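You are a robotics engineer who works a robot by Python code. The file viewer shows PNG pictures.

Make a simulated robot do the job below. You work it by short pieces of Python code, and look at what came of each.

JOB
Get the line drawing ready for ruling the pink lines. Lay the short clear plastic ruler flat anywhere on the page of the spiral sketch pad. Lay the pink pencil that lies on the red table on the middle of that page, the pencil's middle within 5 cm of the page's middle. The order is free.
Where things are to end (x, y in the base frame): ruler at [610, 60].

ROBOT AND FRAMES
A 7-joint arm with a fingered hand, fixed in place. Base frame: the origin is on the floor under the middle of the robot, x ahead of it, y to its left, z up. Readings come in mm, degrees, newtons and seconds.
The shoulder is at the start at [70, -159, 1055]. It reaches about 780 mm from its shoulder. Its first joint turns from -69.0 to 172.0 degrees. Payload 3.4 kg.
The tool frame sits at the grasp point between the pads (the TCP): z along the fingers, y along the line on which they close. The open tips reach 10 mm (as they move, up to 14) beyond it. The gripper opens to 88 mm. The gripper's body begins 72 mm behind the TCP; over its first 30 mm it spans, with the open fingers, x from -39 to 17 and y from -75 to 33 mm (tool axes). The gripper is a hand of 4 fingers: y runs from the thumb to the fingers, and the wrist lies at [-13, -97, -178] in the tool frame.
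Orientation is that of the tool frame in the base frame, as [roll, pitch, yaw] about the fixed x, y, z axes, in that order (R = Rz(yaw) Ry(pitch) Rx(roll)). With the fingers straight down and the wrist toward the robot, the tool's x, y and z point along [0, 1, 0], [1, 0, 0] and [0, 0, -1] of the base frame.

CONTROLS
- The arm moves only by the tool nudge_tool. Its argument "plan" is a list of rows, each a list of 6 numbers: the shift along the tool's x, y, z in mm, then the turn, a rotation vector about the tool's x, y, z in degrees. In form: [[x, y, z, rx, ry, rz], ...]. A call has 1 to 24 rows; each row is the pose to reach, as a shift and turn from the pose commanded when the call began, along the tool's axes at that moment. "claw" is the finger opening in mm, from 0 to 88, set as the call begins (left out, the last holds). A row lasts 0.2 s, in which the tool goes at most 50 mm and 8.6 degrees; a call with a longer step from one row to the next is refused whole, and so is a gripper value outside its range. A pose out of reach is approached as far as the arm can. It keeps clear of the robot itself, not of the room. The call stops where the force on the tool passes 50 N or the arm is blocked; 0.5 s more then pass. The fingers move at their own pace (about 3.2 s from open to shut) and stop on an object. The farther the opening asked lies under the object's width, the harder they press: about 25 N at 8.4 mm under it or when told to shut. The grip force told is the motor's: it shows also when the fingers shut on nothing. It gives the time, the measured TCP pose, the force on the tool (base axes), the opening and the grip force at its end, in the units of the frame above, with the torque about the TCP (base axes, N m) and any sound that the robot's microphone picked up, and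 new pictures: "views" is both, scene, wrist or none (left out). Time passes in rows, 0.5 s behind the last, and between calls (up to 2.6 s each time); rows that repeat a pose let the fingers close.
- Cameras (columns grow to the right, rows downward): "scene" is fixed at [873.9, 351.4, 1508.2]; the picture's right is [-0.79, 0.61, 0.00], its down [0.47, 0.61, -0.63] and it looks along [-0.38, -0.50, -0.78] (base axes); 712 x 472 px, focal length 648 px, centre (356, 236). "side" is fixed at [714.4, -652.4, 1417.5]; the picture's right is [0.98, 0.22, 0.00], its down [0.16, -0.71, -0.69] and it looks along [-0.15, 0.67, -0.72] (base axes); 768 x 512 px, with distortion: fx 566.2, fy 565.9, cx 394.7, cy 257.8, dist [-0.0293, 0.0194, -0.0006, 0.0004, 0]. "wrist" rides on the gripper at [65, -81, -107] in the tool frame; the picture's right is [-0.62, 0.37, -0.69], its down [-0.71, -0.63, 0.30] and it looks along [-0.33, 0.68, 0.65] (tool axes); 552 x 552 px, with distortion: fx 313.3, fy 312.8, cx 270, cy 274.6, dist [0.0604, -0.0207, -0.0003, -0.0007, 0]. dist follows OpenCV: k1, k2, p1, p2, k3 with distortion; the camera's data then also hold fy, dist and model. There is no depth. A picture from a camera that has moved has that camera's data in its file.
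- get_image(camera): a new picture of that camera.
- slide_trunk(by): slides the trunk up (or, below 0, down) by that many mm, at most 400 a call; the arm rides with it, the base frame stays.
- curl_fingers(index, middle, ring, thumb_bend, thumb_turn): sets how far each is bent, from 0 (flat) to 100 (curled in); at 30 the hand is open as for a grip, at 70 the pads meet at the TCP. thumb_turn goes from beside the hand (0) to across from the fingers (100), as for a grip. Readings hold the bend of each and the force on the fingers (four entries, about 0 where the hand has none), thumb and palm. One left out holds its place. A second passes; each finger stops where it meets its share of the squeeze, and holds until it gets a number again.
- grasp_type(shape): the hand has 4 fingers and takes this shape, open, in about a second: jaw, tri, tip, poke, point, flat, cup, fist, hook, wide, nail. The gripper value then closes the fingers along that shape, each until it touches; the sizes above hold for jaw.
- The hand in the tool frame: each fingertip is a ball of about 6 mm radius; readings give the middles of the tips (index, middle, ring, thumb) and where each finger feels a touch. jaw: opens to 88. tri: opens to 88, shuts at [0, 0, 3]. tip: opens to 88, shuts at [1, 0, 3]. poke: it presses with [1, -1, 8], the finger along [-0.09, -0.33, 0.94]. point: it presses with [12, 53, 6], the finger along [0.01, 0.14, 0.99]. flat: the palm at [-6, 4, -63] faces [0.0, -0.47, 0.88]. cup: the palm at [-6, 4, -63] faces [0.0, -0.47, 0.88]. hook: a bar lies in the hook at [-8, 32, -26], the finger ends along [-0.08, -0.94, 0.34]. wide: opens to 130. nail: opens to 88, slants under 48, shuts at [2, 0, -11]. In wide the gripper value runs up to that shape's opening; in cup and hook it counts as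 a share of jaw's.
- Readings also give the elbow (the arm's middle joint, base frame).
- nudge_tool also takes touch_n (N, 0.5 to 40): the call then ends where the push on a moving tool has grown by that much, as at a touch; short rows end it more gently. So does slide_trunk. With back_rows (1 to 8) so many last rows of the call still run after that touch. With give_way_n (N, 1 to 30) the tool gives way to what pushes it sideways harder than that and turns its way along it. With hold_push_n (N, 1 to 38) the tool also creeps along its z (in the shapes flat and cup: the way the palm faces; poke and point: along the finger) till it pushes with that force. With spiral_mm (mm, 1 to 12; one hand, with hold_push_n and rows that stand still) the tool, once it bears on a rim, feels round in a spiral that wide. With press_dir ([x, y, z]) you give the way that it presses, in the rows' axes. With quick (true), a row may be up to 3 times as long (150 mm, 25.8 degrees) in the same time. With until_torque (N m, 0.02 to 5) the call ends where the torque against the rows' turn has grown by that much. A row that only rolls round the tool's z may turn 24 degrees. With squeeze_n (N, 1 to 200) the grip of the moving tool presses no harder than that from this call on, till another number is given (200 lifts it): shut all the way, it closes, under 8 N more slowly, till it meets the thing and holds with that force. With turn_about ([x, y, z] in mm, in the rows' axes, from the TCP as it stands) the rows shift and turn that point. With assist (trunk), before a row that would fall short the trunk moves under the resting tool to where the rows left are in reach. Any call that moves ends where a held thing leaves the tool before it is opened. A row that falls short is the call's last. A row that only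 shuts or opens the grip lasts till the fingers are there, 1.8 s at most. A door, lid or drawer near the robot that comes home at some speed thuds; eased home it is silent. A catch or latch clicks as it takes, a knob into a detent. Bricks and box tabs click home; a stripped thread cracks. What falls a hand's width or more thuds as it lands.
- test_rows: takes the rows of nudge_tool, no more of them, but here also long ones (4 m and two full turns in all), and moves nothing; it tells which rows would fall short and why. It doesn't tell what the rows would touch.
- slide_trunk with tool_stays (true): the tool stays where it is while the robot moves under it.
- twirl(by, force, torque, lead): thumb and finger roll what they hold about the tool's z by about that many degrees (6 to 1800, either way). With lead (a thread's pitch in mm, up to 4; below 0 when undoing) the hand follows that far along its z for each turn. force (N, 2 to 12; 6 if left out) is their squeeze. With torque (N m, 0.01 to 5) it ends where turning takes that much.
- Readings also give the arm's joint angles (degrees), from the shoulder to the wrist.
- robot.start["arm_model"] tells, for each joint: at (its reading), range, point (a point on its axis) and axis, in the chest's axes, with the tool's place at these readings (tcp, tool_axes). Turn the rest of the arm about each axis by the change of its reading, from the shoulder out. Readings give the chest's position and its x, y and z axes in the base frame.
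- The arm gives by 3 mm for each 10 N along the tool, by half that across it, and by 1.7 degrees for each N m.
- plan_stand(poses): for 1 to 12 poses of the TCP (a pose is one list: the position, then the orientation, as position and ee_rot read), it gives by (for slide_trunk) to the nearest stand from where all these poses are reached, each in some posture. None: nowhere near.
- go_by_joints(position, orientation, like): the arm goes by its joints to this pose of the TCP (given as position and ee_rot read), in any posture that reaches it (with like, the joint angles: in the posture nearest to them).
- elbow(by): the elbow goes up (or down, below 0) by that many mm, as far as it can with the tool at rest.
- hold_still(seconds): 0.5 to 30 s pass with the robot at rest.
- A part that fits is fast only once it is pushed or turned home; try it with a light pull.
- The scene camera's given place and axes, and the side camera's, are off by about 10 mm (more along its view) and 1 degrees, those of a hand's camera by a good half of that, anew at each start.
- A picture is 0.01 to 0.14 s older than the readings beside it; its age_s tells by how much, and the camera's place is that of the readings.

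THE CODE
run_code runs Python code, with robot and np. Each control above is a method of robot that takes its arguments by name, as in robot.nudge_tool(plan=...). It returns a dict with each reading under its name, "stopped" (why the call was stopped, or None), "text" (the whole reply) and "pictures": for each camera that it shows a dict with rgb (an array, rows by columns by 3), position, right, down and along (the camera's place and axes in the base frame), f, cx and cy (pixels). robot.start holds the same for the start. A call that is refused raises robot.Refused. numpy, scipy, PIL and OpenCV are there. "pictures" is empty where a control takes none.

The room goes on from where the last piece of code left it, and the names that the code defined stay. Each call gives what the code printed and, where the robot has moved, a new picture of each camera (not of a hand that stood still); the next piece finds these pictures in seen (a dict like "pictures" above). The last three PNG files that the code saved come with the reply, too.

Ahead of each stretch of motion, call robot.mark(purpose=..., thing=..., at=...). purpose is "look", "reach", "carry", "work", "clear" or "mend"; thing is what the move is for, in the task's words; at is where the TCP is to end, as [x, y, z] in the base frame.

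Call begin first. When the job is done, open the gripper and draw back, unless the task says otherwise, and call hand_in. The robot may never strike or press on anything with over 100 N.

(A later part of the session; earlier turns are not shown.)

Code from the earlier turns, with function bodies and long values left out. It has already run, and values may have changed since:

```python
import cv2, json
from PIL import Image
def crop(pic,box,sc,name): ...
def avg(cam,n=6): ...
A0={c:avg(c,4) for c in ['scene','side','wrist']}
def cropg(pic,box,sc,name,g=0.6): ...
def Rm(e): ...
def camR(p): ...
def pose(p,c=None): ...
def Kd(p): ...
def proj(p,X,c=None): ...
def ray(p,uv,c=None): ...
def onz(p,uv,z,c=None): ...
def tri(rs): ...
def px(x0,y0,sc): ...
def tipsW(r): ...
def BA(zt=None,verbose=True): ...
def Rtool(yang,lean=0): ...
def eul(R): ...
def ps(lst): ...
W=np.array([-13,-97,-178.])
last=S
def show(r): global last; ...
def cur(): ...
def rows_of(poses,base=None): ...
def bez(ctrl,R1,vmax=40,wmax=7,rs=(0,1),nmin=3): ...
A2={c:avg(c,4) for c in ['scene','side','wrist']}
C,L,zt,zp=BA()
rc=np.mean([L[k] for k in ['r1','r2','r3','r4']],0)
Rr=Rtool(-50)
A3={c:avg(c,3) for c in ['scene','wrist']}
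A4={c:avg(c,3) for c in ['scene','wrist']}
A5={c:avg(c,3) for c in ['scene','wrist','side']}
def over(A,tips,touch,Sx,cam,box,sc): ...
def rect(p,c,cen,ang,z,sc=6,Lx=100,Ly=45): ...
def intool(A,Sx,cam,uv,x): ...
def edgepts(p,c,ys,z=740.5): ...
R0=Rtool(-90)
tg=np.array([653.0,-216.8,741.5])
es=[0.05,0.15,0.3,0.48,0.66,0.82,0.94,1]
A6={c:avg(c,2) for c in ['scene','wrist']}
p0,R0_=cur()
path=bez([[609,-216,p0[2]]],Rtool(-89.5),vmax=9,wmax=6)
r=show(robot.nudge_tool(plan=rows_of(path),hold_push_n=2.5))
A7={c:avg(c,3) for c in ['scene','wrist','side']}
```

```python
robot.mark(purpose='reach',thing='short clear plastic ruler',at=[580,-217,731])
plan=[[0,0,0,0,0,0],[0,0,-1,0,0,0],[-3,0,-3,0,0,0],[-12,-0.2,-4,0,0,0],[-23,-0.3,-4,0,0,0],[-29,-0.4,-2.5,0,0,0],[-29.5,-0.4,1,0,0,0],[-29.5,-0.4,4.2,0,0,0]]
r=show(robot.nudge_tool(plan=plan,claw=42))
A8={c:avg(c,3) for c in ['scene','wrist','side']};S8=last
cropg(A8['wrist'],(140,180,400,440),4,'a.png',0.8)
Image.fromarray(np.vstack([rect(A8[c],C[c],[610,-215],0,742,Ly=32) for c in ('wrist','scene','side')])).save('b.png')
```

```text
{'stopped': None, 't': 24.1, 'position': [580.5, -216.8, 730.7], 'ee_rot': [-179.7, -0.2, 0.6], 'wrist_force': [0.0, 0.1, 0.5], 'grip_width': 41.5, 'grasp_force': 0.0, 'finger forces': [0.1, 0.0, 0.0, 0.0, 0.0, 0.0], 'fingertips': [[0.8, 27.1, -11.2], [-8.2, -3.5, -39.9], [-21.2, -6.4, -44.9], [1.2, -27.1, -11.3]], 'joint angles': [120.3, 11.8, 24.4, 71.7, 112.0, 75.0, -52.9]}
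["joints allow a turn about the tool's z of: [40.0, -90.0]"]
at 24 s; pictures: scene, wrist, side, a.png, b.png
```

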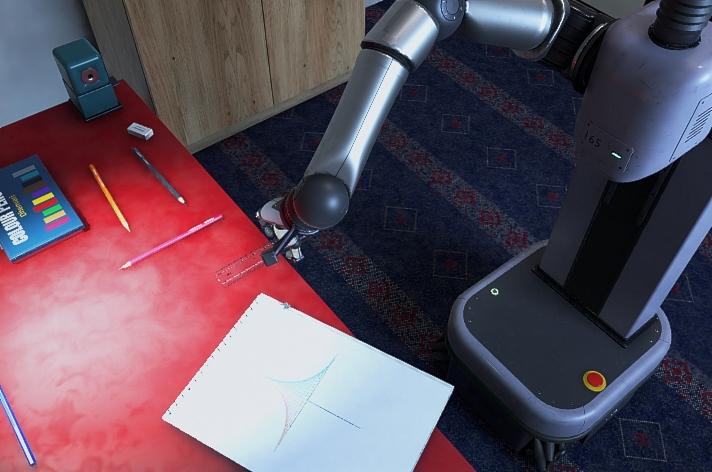

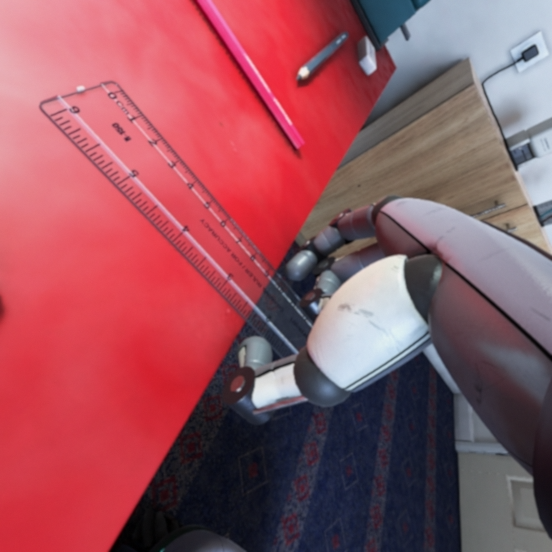

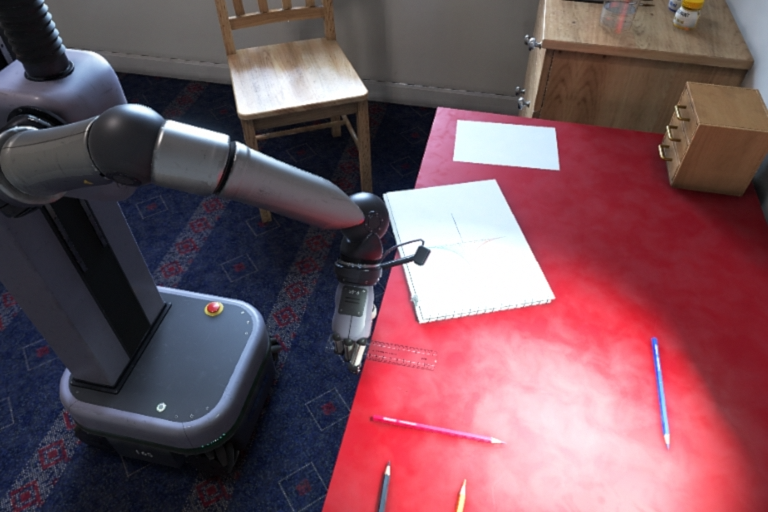

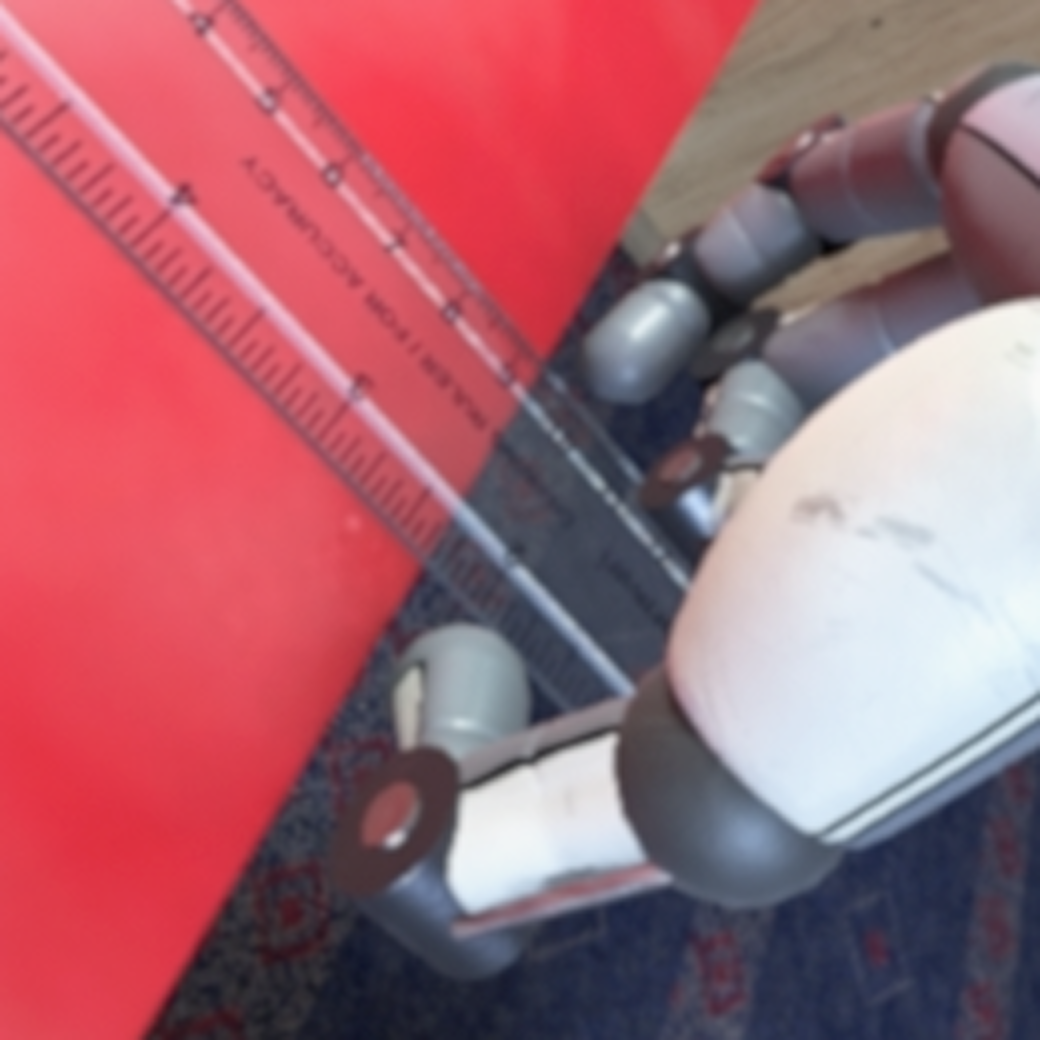

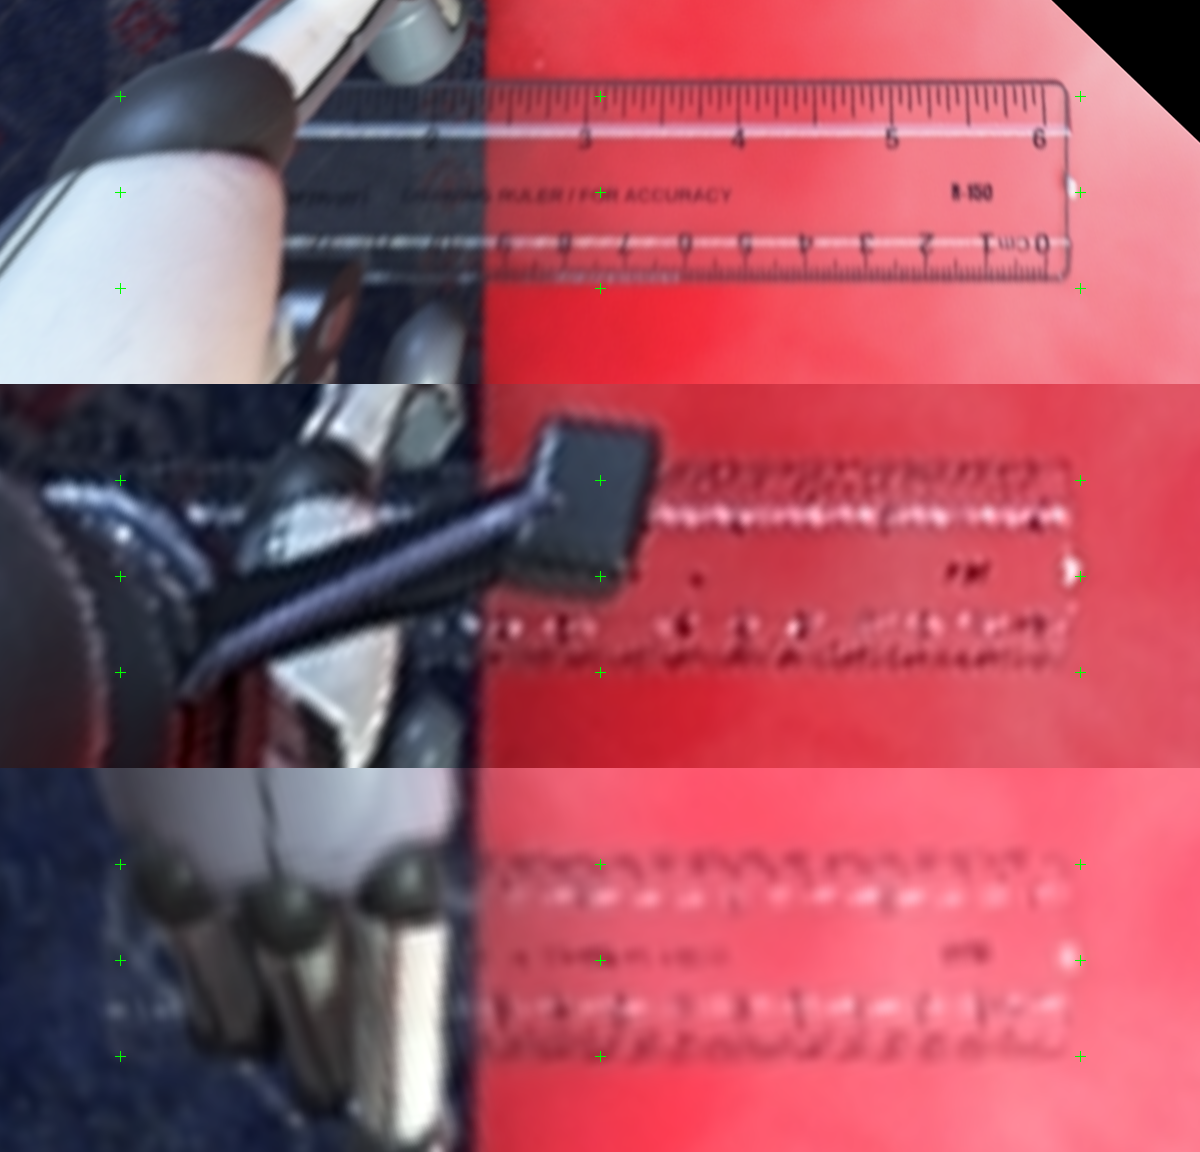

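```python
r=show(robot.nudge_tool(plan=[[0,-1.5,0,0,0,0]]*6,claw=0,squeeze_n=6))
A9={c:avg(c,2) for c in ['scene','wrist','side']};S9=last
cropg(A9['wrist'],(140,180,400,440),4,'a.png',0.8)
Image.fromarray(np.vstack([rect(A9[c],C[c],[610,-215],0,742,Ly=32) for c in ('wrist','scene','side')])).save('b.png')
```

```text
{'stopped': None, 't': 25.7, 'position': [578.9, -215.6, 732.5], 'ee_rot': [-179.8, -0.4, 0.8], 'wrist_force': [-0.5, -0.7, 1.4], 'grip_width': 26.9, 'grasp_force': 4.7, 'finger forces': [5.0, 0.0, 0.1, 0.0, 8.5, 0.0], 'fingertips': [[2.1, 18.7, -10.3], [-5.7, -1.9, -46.4], [-20.9, -6.0, -51.9], [2.2, -20.8, -10.3]], 'joint angles': [120.4, 11.6, 24.5, 71.9, 112.1, 75.1, -52.7]}
['mean force: [-0.13, 0.07, 1.0]', 'touch: [[0.5, 15.7, -7.0], -, -, [1.0, -18.3, -6.1]]', "joints allow a turn about the tool's z of: [50.0, -90.0]"]
at 26 s; pictures: scene, wrist, side, a.png, b.png
```

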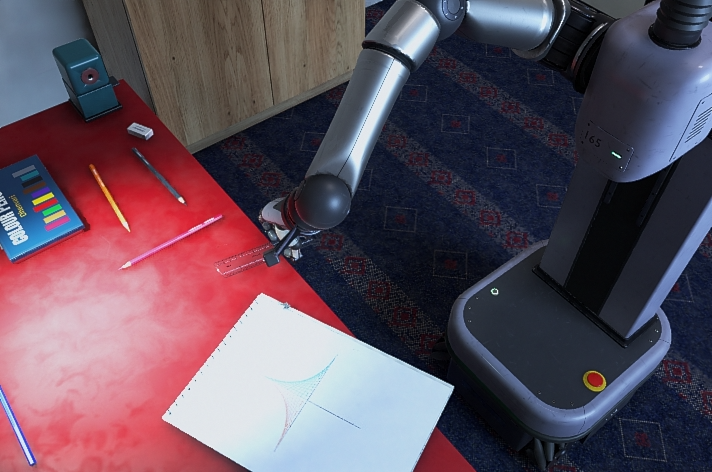

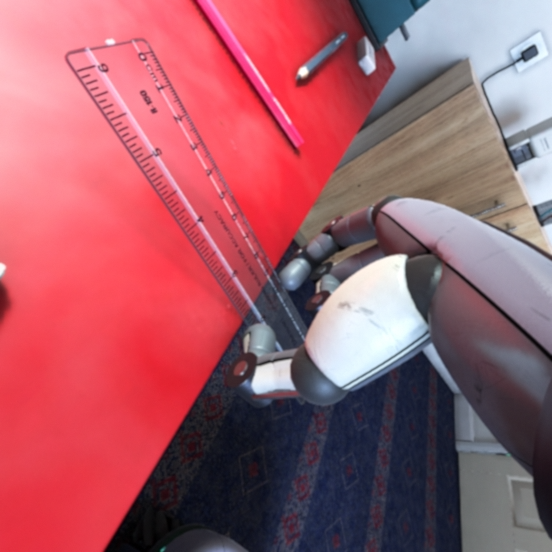

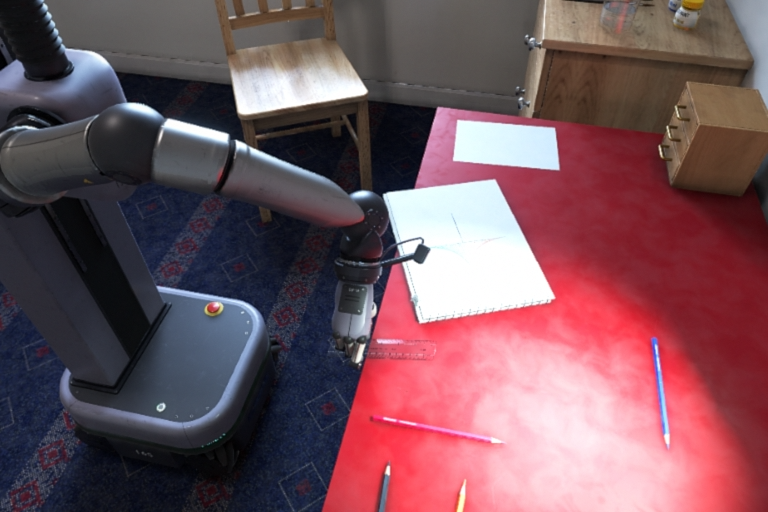

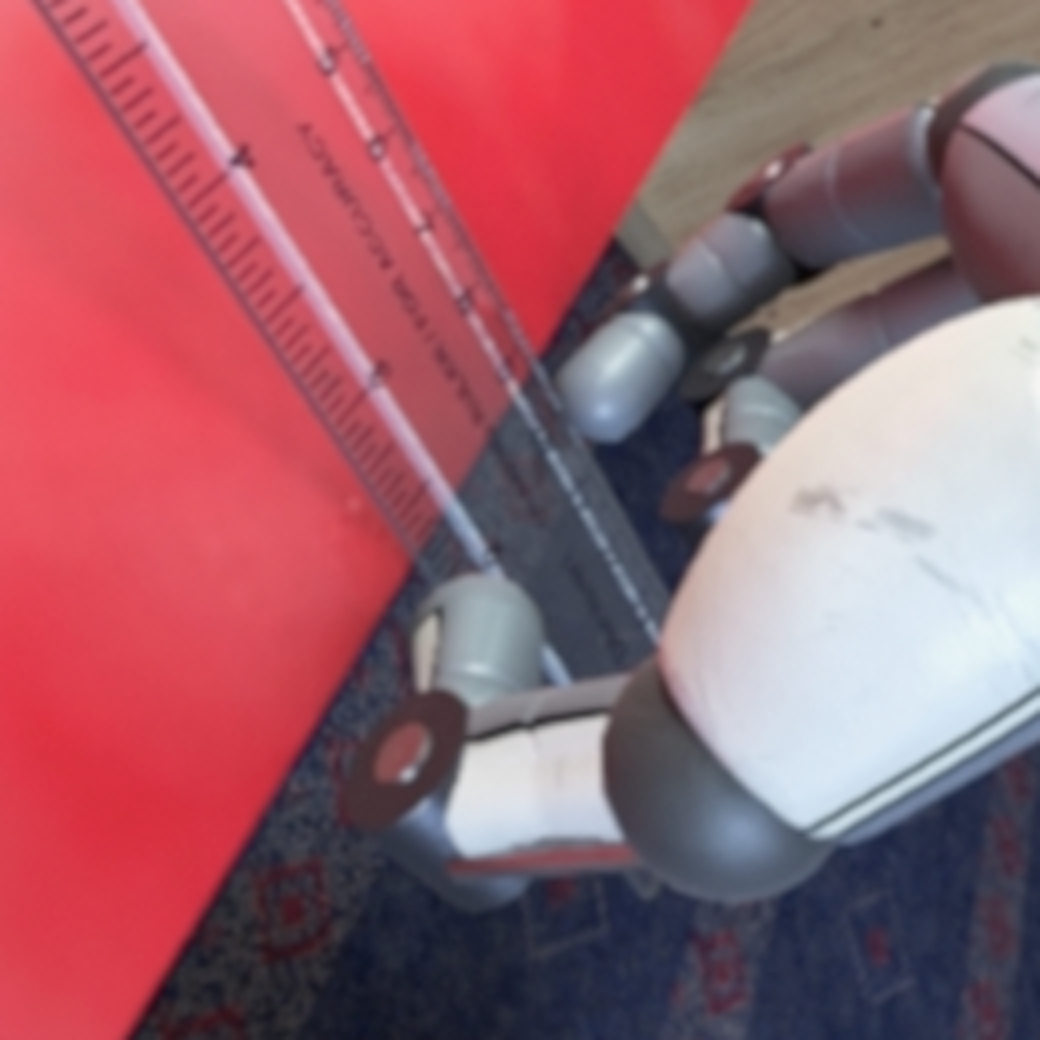

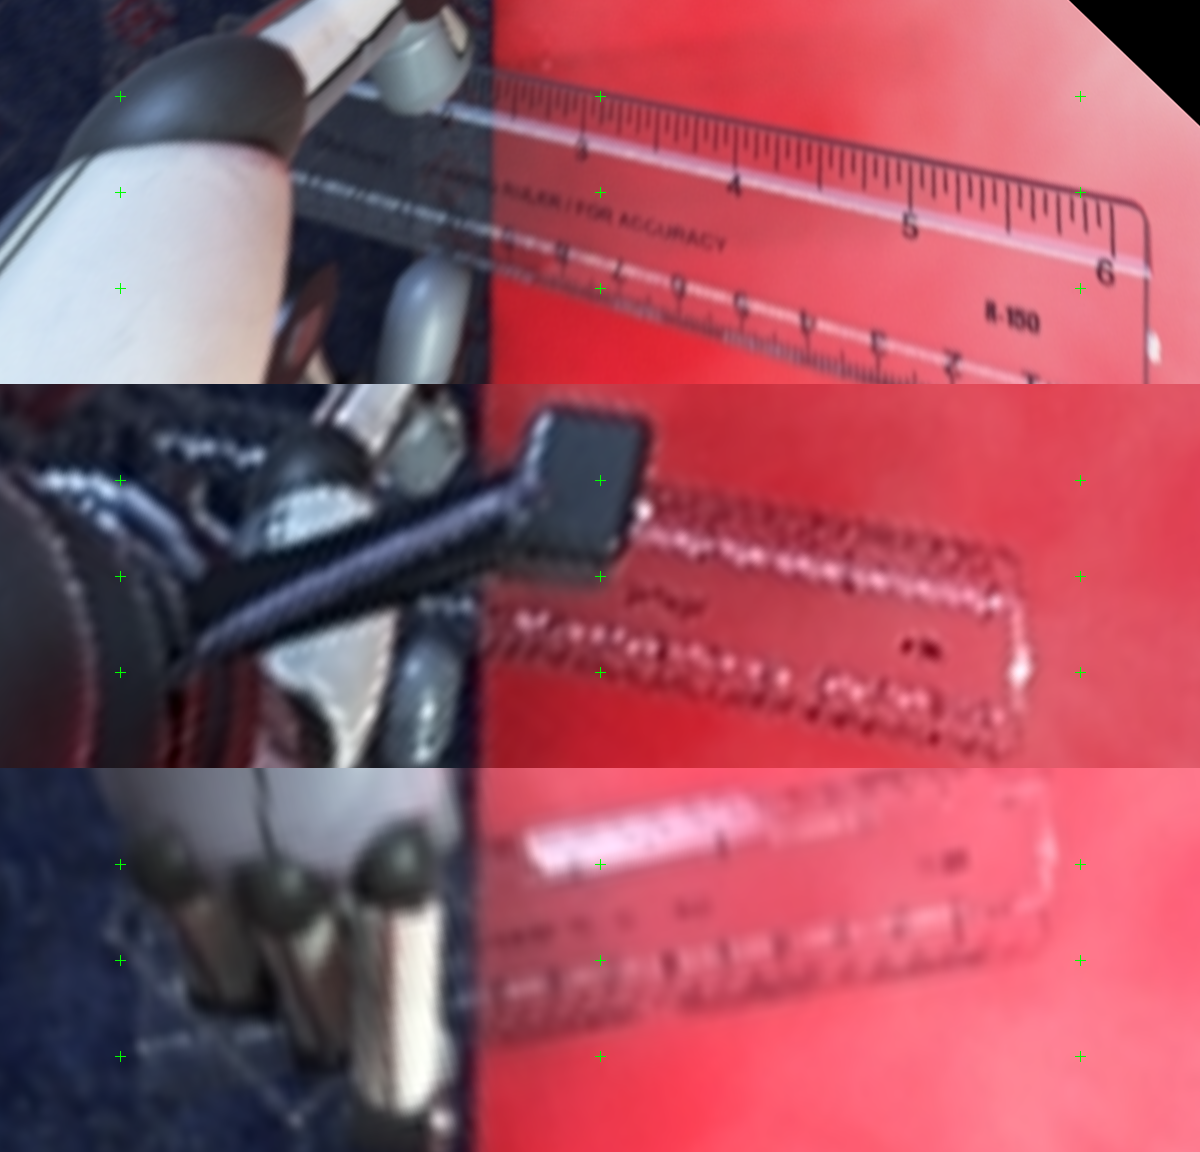

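```python
robot.mark(purpose='carry',thing='short clear plastic ruler',at=[623,34,748])
plan=[[0,0,-1.5,0,0,0],[0,0,-3.5,0,0,0],[0,0,-7,0,0,0],[2,0,-11,0,0,0],[9,0,-17,0,0,0],[19,-1,-24,0,0,0],[28,-3,-31,0,0,0]]
r=show(robot.nudge_tool(plan=plan))
A10={c:avg(c,2) for c in ['scene','wrist','side']};S10=last
cropg(A10['wrist'],(140,180,400,440),4,'a.png',0.8)
p0,_=cur()
Image.fromarray(np.vstack([rect(A10[c],C[c],[p0[0]+28,p0[1]+1.5],0,p0[2]+7,Ly=32) for c in ('wrist','scene','side')])).save('b.png')
```

```text
{'stopped': None, 't': 27.7, 'position': [608.8, -212.4, 763.4], 'ee_rot': [-179.7, 0.0, 0.7], 'wrist_force': [-0.2, 0.4, -0.4], 'grip_width': 23.5, 'grasp_force': 5.4, 'finger forces': [5.4, 0.0, 0.0, 0.0, 13.0, 0.1], 'fingertips': [[1.3, 18.2, -9.9], [-6.9, -2.0, -49.2], [-20.4, -2.9, -54.5], [1.2, -19.3, -10.9]], 'joint angles': [117.6, 9.4, 26.7, 59.1, 114.1, 80.7, -60.8]}
['touch: [[-2.2, 13.6, -5.1], -, -, [2.2, -18.8, -4.6]]', "joints allow a turn about the tool's z of: [20.0, -110.0]"]
at 28 s; pictures: scene, wrist, side, a.png, b.png
```

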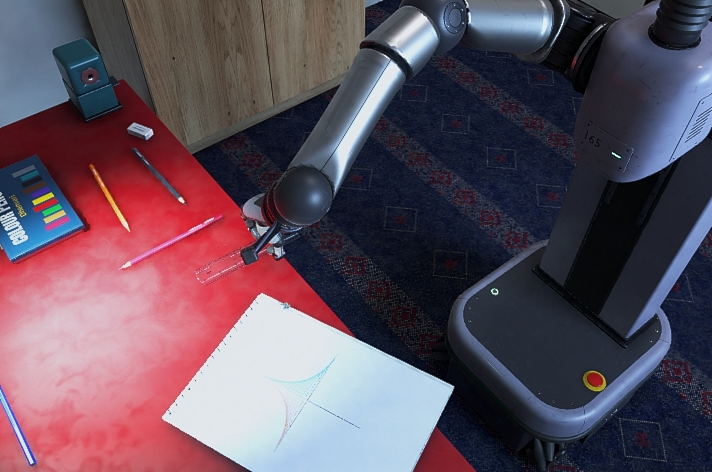

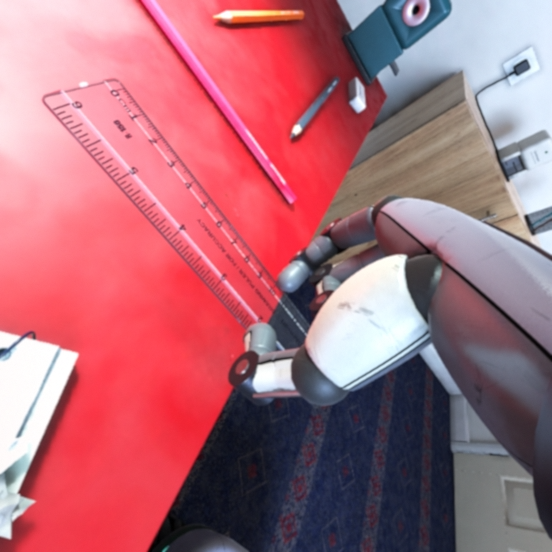

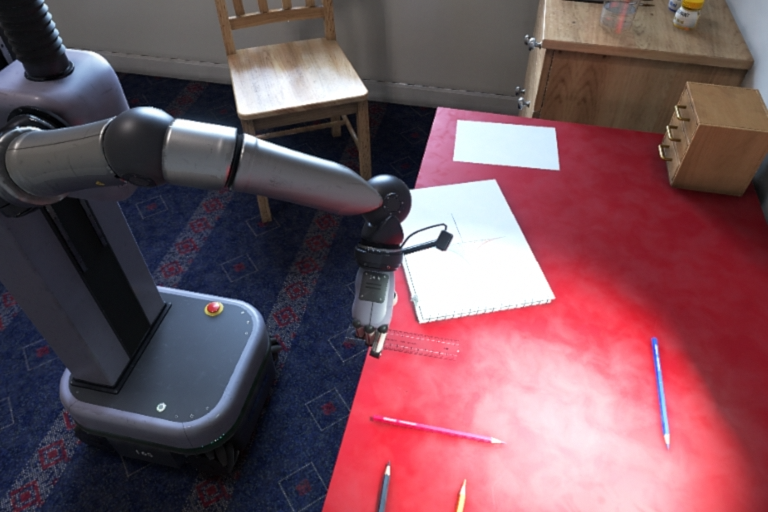

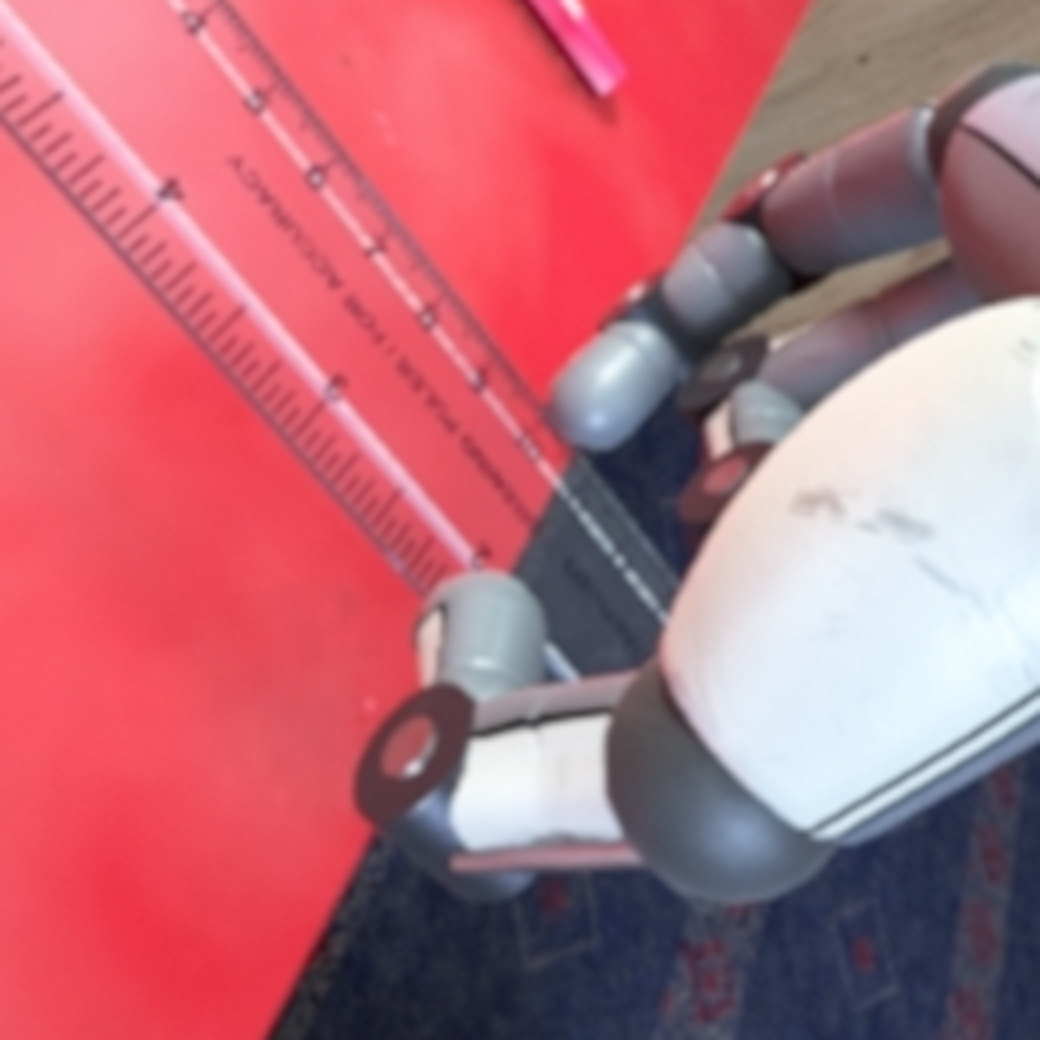

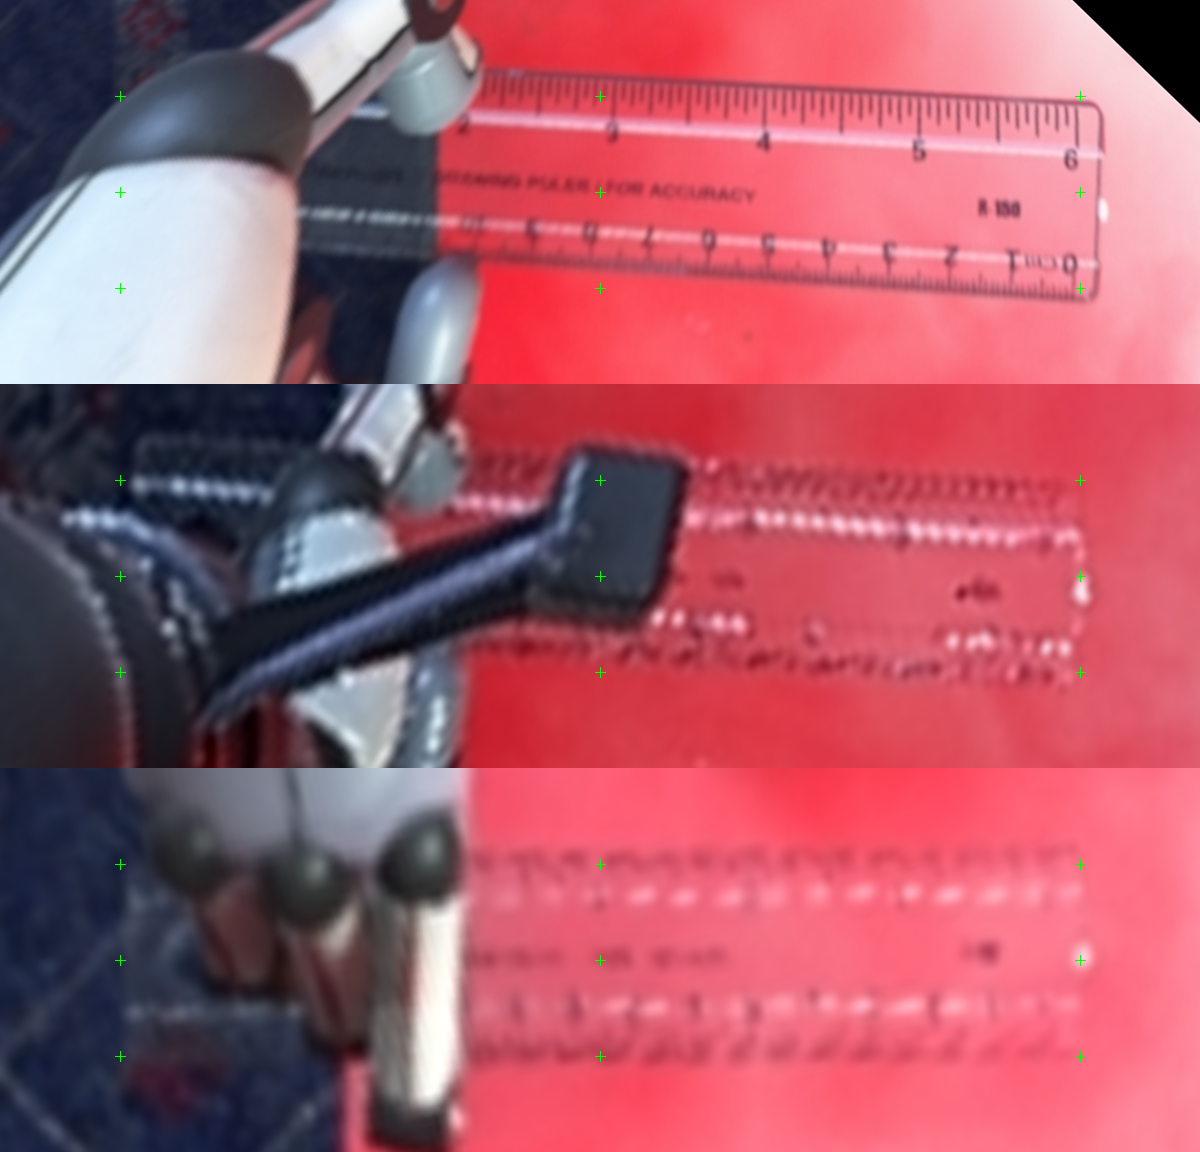

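```python
Rp=Rtool(23.5)
tp=np.array([613,58,0])-Rp@np.array([29.5,-2.5,0]);print(tp)
robot.mark(purpose='carry',thing='short clear plastic ruler',at=[float(tp[0]),float(tp[1]),748])
path=bez([[650,-190,810],[660,-40,795],[tp[0],tp[1],800],[tp[0],tp[1],755]],Rp,vmax=30,wmax=7.6,rs=(0,0.96))
rows=rows_of(path);t=robot.test_rows(plan=rows)['text'];print(len(rows),t)
print(np.array([p for p,R in path]).round().tolist())
if t.startswith('every'):
    r=show(robot.nudge_tool(plan=rows))
A11={c:avg(c,2) for c in ['scene','wrist','side']};S11=last
Image.fromarray(np.vstack([rect(A11[c],C[c],[613,58],112.5,761,Ly=32) for c in ('wrist','scene','side')])).save('b.png')
```

```text
[627.05574772  31.94360048   0.        ]
22 every row is in reach
fingertips at the last pose, as now bent (base frame): [[643.0, 40.0, 762.0], [627.0, 25.0, 801.0], [632.0, 12.0, 807.0], [608.0, 25.0, 763.0]]
[[612.0, -211.0, 766.0], [616.0, -207.0, 771.0], [620.0, -201.0, 776.0], [625.0, -193.0, 780.0], [630.0, -182.0, 785.0], [634.0, -170.0, 788.0], [638.0, -155.0, 791.0], [640.0, -140.0, 793.0], [642.0, -123.0, 795.0], [644.0, -106.0, 796.0], [644.0, -89.0, 796.0], [644.0, -71.0, 796.0], [643.0, -54.0, 795.0], [642.0, -37.0, 794.0], [640.0, -22.0, 791.0], [638.0, -7.0, 789.0], [635.0, 6.0, 785.0], [632.0, 17.0, 780.0], [630.0, 25.0, 773.0], [628.0, 30.0, 766.0], [627.0, 32.0, 759.0], [627.0, 32.0, 755.0]]
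{'stopped': None, 't': 32.4, 'position': [627.5, 32.5, 752.7], 'ee_rot': [-179.9, -0.2, 113.3], 'wrist_force': [0.1, -1.1, -0.4], 'grip_width': 23.4, 'grasp_force': 6.3, 'finger forces': [5.4, 0.0, 0.1, 0.0, 16.1, 0.1], 'fingertips': [[1.3, 18.2, -9.9], [-6.9, -2.0, -49.2], [-20.4, -2.9, -54.5], [1.2, -19.3, -10.9]], 'joint angles': [113.1, 12.7, 51.2, 73.2, 100.3, 35.4, -142.3]}
['touch: [[-2.2, 14.0, -5.0], -, -, [2.4, -18.0, -4.8]]', "joints allow a turn about the tool's z of: [80.0, -10.0]"]
at 32 s; pictures: scene, wrist, side, b.png
```

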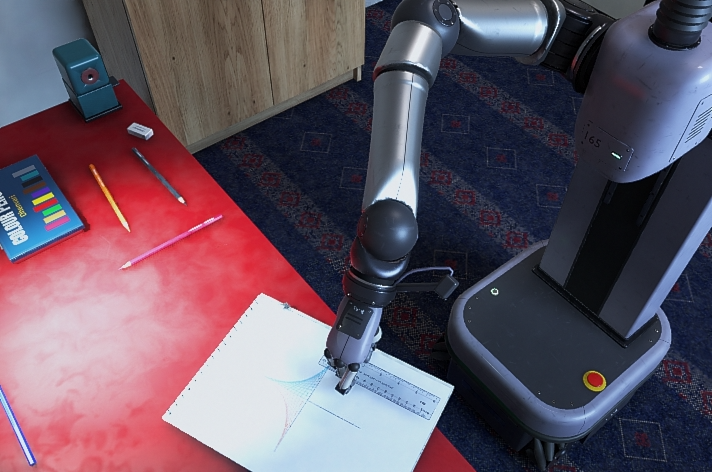

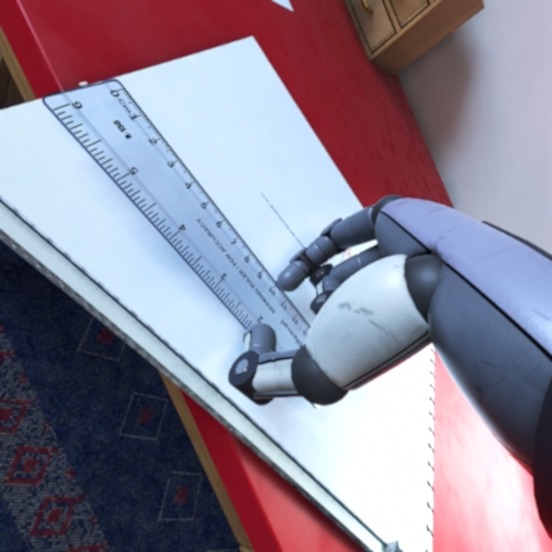

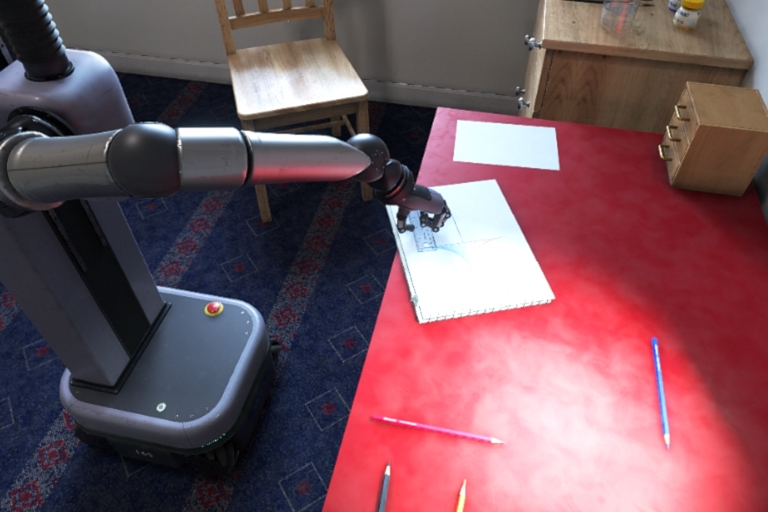

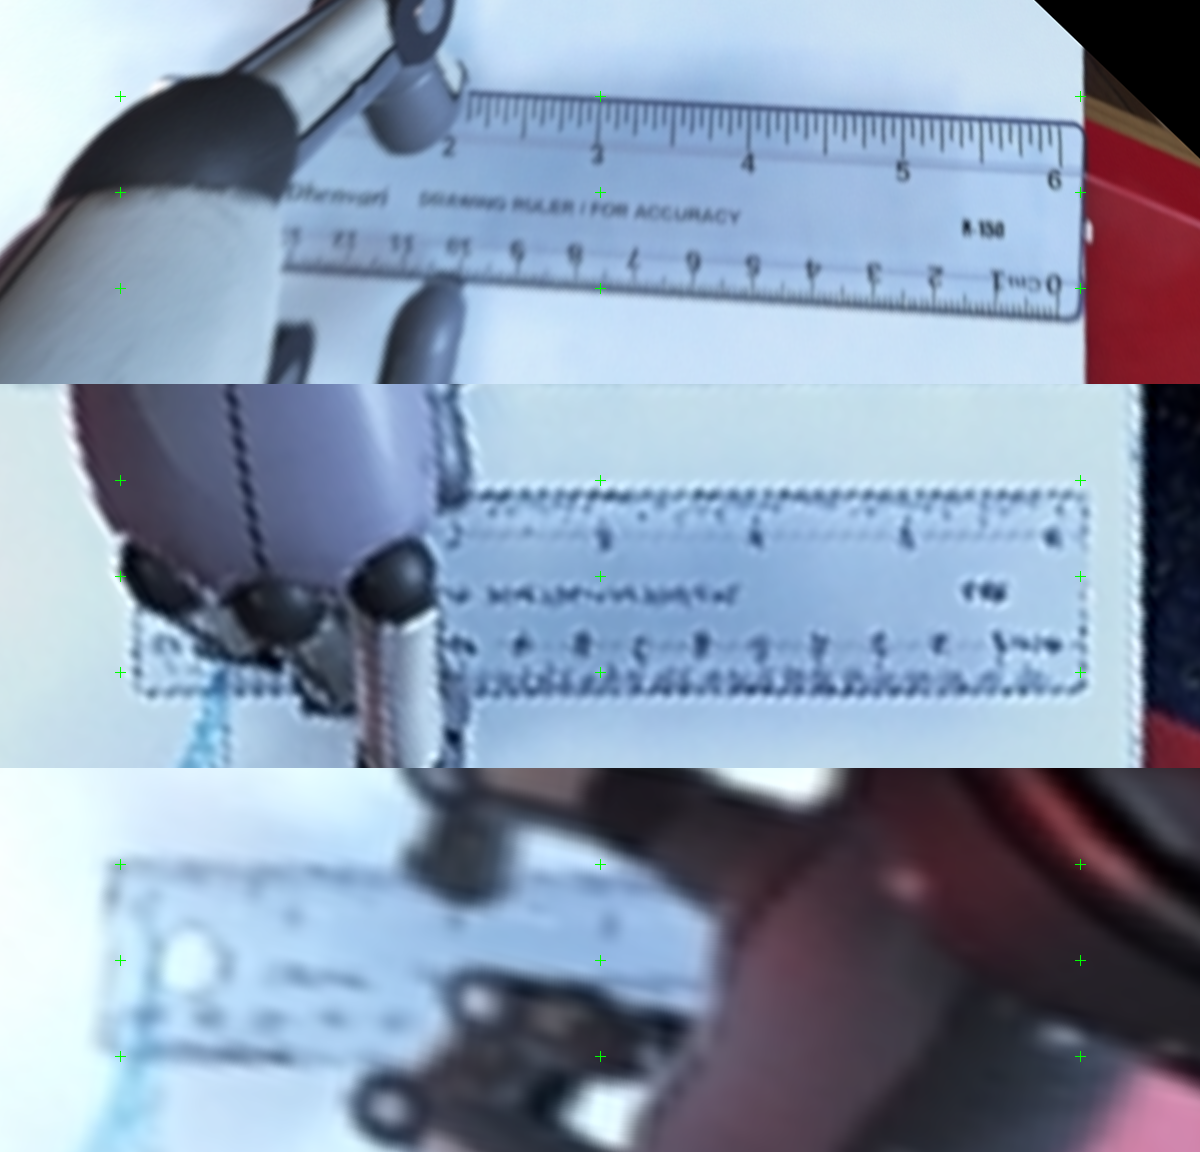

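```python
r=show(robot.nudge_tool(plan=[[0,-2,2,0,0,0],[0,-3,3.5,0,0,0],[0,-3,4.7,0,0,0],[0,-3,5.7,0,0,0],[0,-3,6.7,0,0,0],[0,-3,7.7,0,0,0],[0,-3,8.7,0,0,0]],touch_n=1.5))
if r['stopped']:
    p0,_=cur()
    robot.mark(purpose='clear',thing='short clear plastic ruler',at=[float(p0[0]),float(p0[1]),float(p0[2]+22)])
    r=show(robot.nudge_tool(plan=[[0,0,-0.5,0,0,0],[0,0,-0.8,0,0,0],[0,0,-1,0,0,0],[0,0,-2,0,0,0],[0,0,-6,0,0,0],[0,0,-14,0,0,0],[0,0,-22,0,0,0]],claw=42))
A12={c:avg(c,2) for c in ['scene','wrist','side']};S12=last
Image.fromarray(np.vstack([rect(A12[c],C[c],[610,60],112.5,753,Ly=32) for c in ('wrist','scene','side')])).save('b.png')
```

```text
{'stopped': "stopped in row 7: the force on the tool changed by as much as was asked; the commanded pose now lies on the row's line, as far along as the tool got", 't': 34.4, 'position': [625.7, 32.1, 746.6], 'ee_rot': [-179.9, -0.1, 113.3], 'wrist_force': [-0.8, 0.3, 1.6], 'grip_width': 23.9, 'grasp_force': 6.0, 'finger forces': [7.5, 0.1, 0.0, 0.0, 19.4, 0.0], 'fingertips': [[1.3, 18.2, -9.9], [-6.9, -2.0, -49.2], [-20.4, -2.9, -54.5], [2.5, -20.6, -10.6]], 'joint angles': [113.2, 12.8, 50.4, 74.4, 99.1, 34.5, -140.6]}
['touch: [[-2.4, 13.8, -5.3], -, -, [2.5, -18.5, -5.1]]', "joints allow a turn about the tool's z of: [90.0, -10.0]", "stopped in row 7: the force on the tool changed by as much as was asked; the commanded pose now lies on the row's line, as far along as the tool got"]
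{'stopped': None, 't': 37.1, 'position': [623.1, 31.5, 767.9], 'ee_rot': [-179.9, -0.2, 113.3], 'wrist_force': [-0.2, -0.5, -0.7], 'grip_width': 42.1, 'grasp_force': 0.0, 'finger forces': [0.0, 0.0, 0.0, 0.1, 0.1, 0.1], 'fingertips': [[1.3, 27.2, -10.5], [-6.9, -2.6, -39.6], [-21.0, -5.8, -46.5], [0.4, -28.3, -10.8]], 'joint angles': [114.9, 13.7, 52.1, 74.6, 100.8, 36.9, -142.5]}
["joints allow a turn about the tool's z of: [90.0, -10.0]"]
at 37 s; pictures: scene, wrist, side, b.png
```

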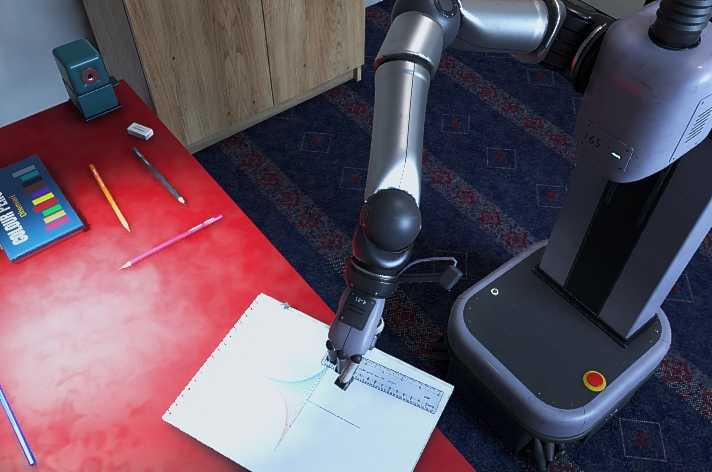

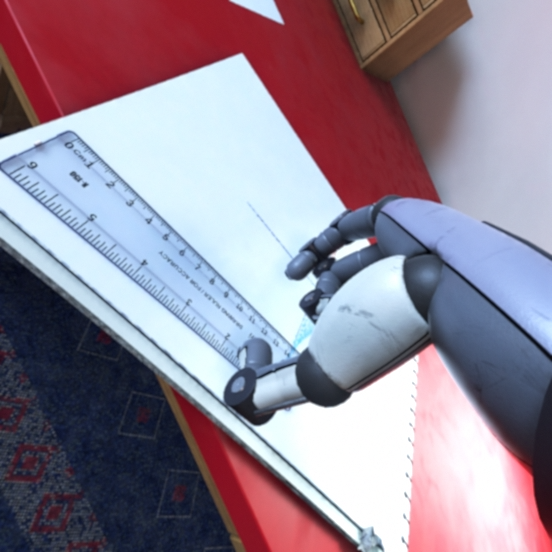

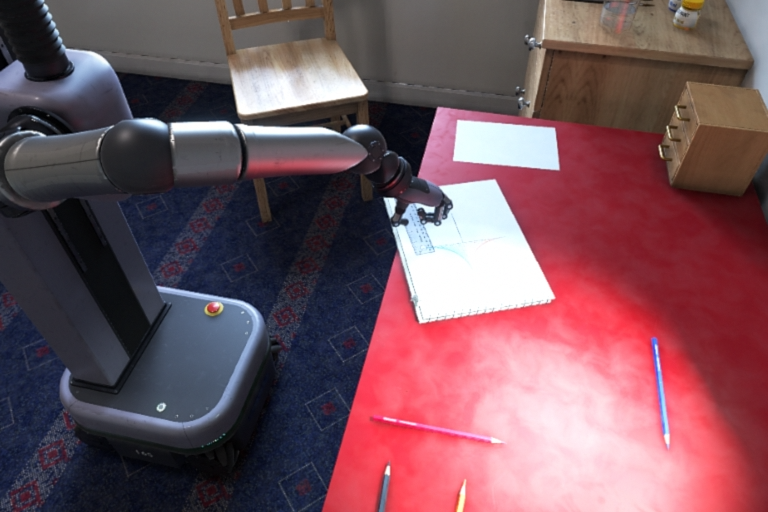

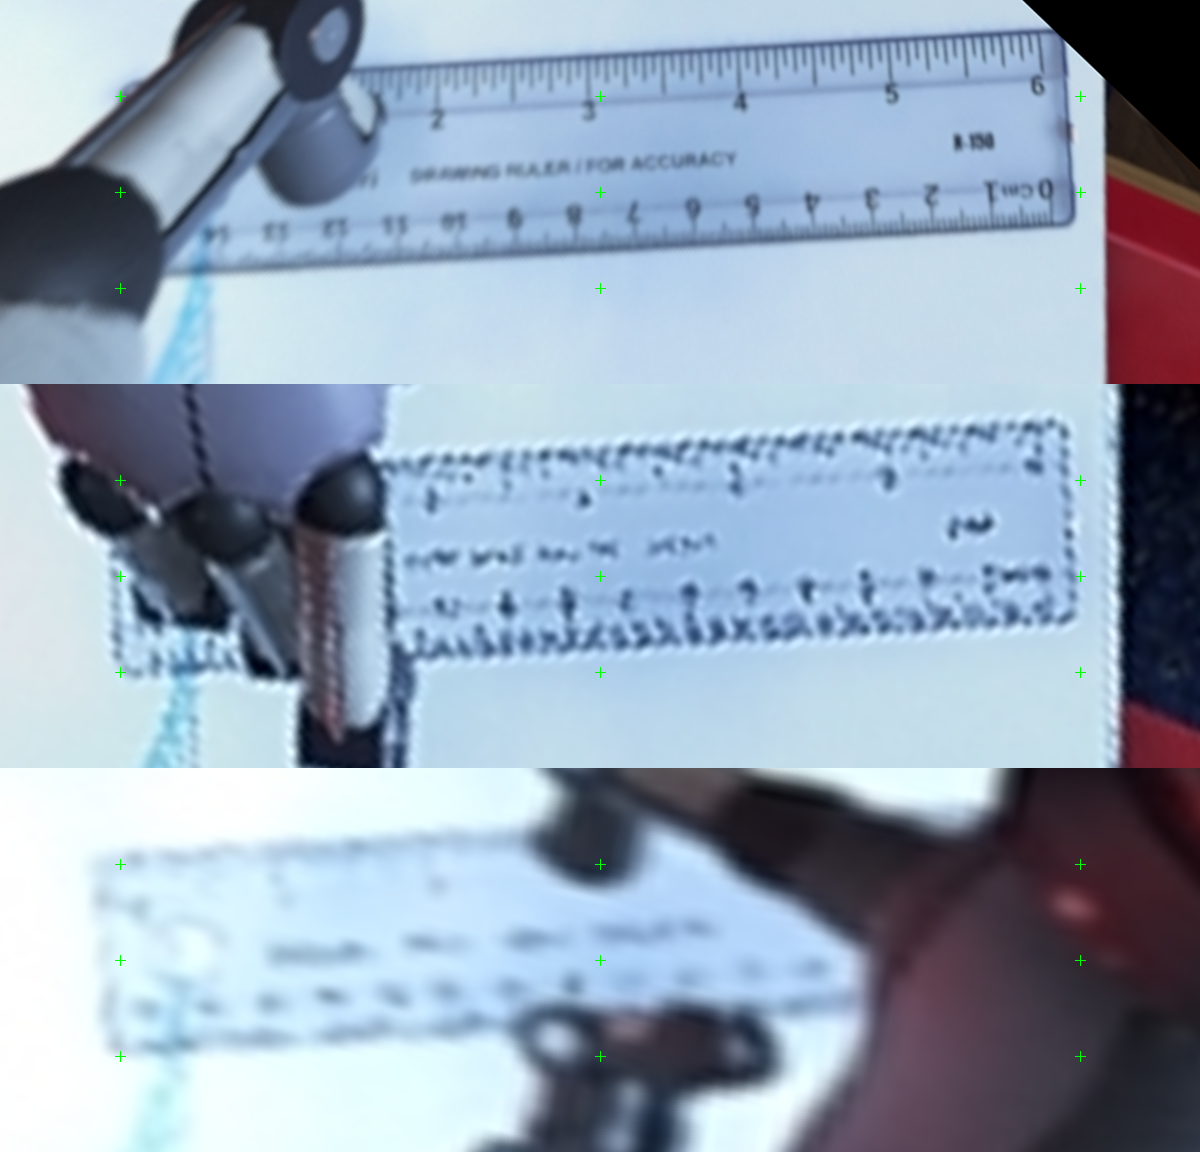

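```python
pc=np.array([708,-319.])
ims=[rect(A[c],C[c],pc,0,743.6,Ly=14) for A,c in ((A0,'scene'),(A0,'side'),(A3,'wrist'),(A6,'wrist'),(A7,'wrist'),(A8,'wrist'),(A10,'wrist'))]
Image.fromarray(np.vstack(ims)).save('a.png')
def ok(p,R):
    t=robot.test_rows(plan=rows_of([([640,-150,800],Rtool(-35)),(np.array(p)+[0,0,30],R),(p,R)]))['text'];return t
for ya,lean in [(-90,0),(-90,5),(-90,10),(-90,20),(-80,0),(-80,5),(-75,5),(-70,0),(-70,5),(-60,0)]:
    lo,hi=610,730
    for i in range(5):
        m=(lo+hi)/2
        if ok([m,-319,736],Rtool(ya,lean)).startswith('every'): lo=m
        else: hi=m
    w=np.array([lo,-319,736])+Rtool(ya,lean)@W
    print(ya,lean,lo,round(np.linalg.norm(w-[70,-159,935])))
print(ok([700,-319,736],Rtool(-90,0)))
```

```text
-90 0 655.0 576
-90 5 670.0 575
-90 10 685.0 575
-90 20 715.0 577
-80 0 670.0 575
-80 5 685.0 575
-75 5 692.5 575
-70 0 685.0 575
-70 5 700.0 576
-60 0 700.0 577
would fall short: row 2, 3 (row 2: the arm is stretched; short by 51.0 mm and 16.0 degrees; no clear posture reaches the last pose from here; with assist the robot looks for a place from which the rows are in reach)
fingertips at the last pose, as now bent (base frame): [[702.0, -346.0, 749.0], [694.0, -316.0, 778.0], [680.0, -313.0, 784.0], [701.0, -291.0, 749.0]]
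at 37 s; pictures: scene, wrist, side, a.png
```

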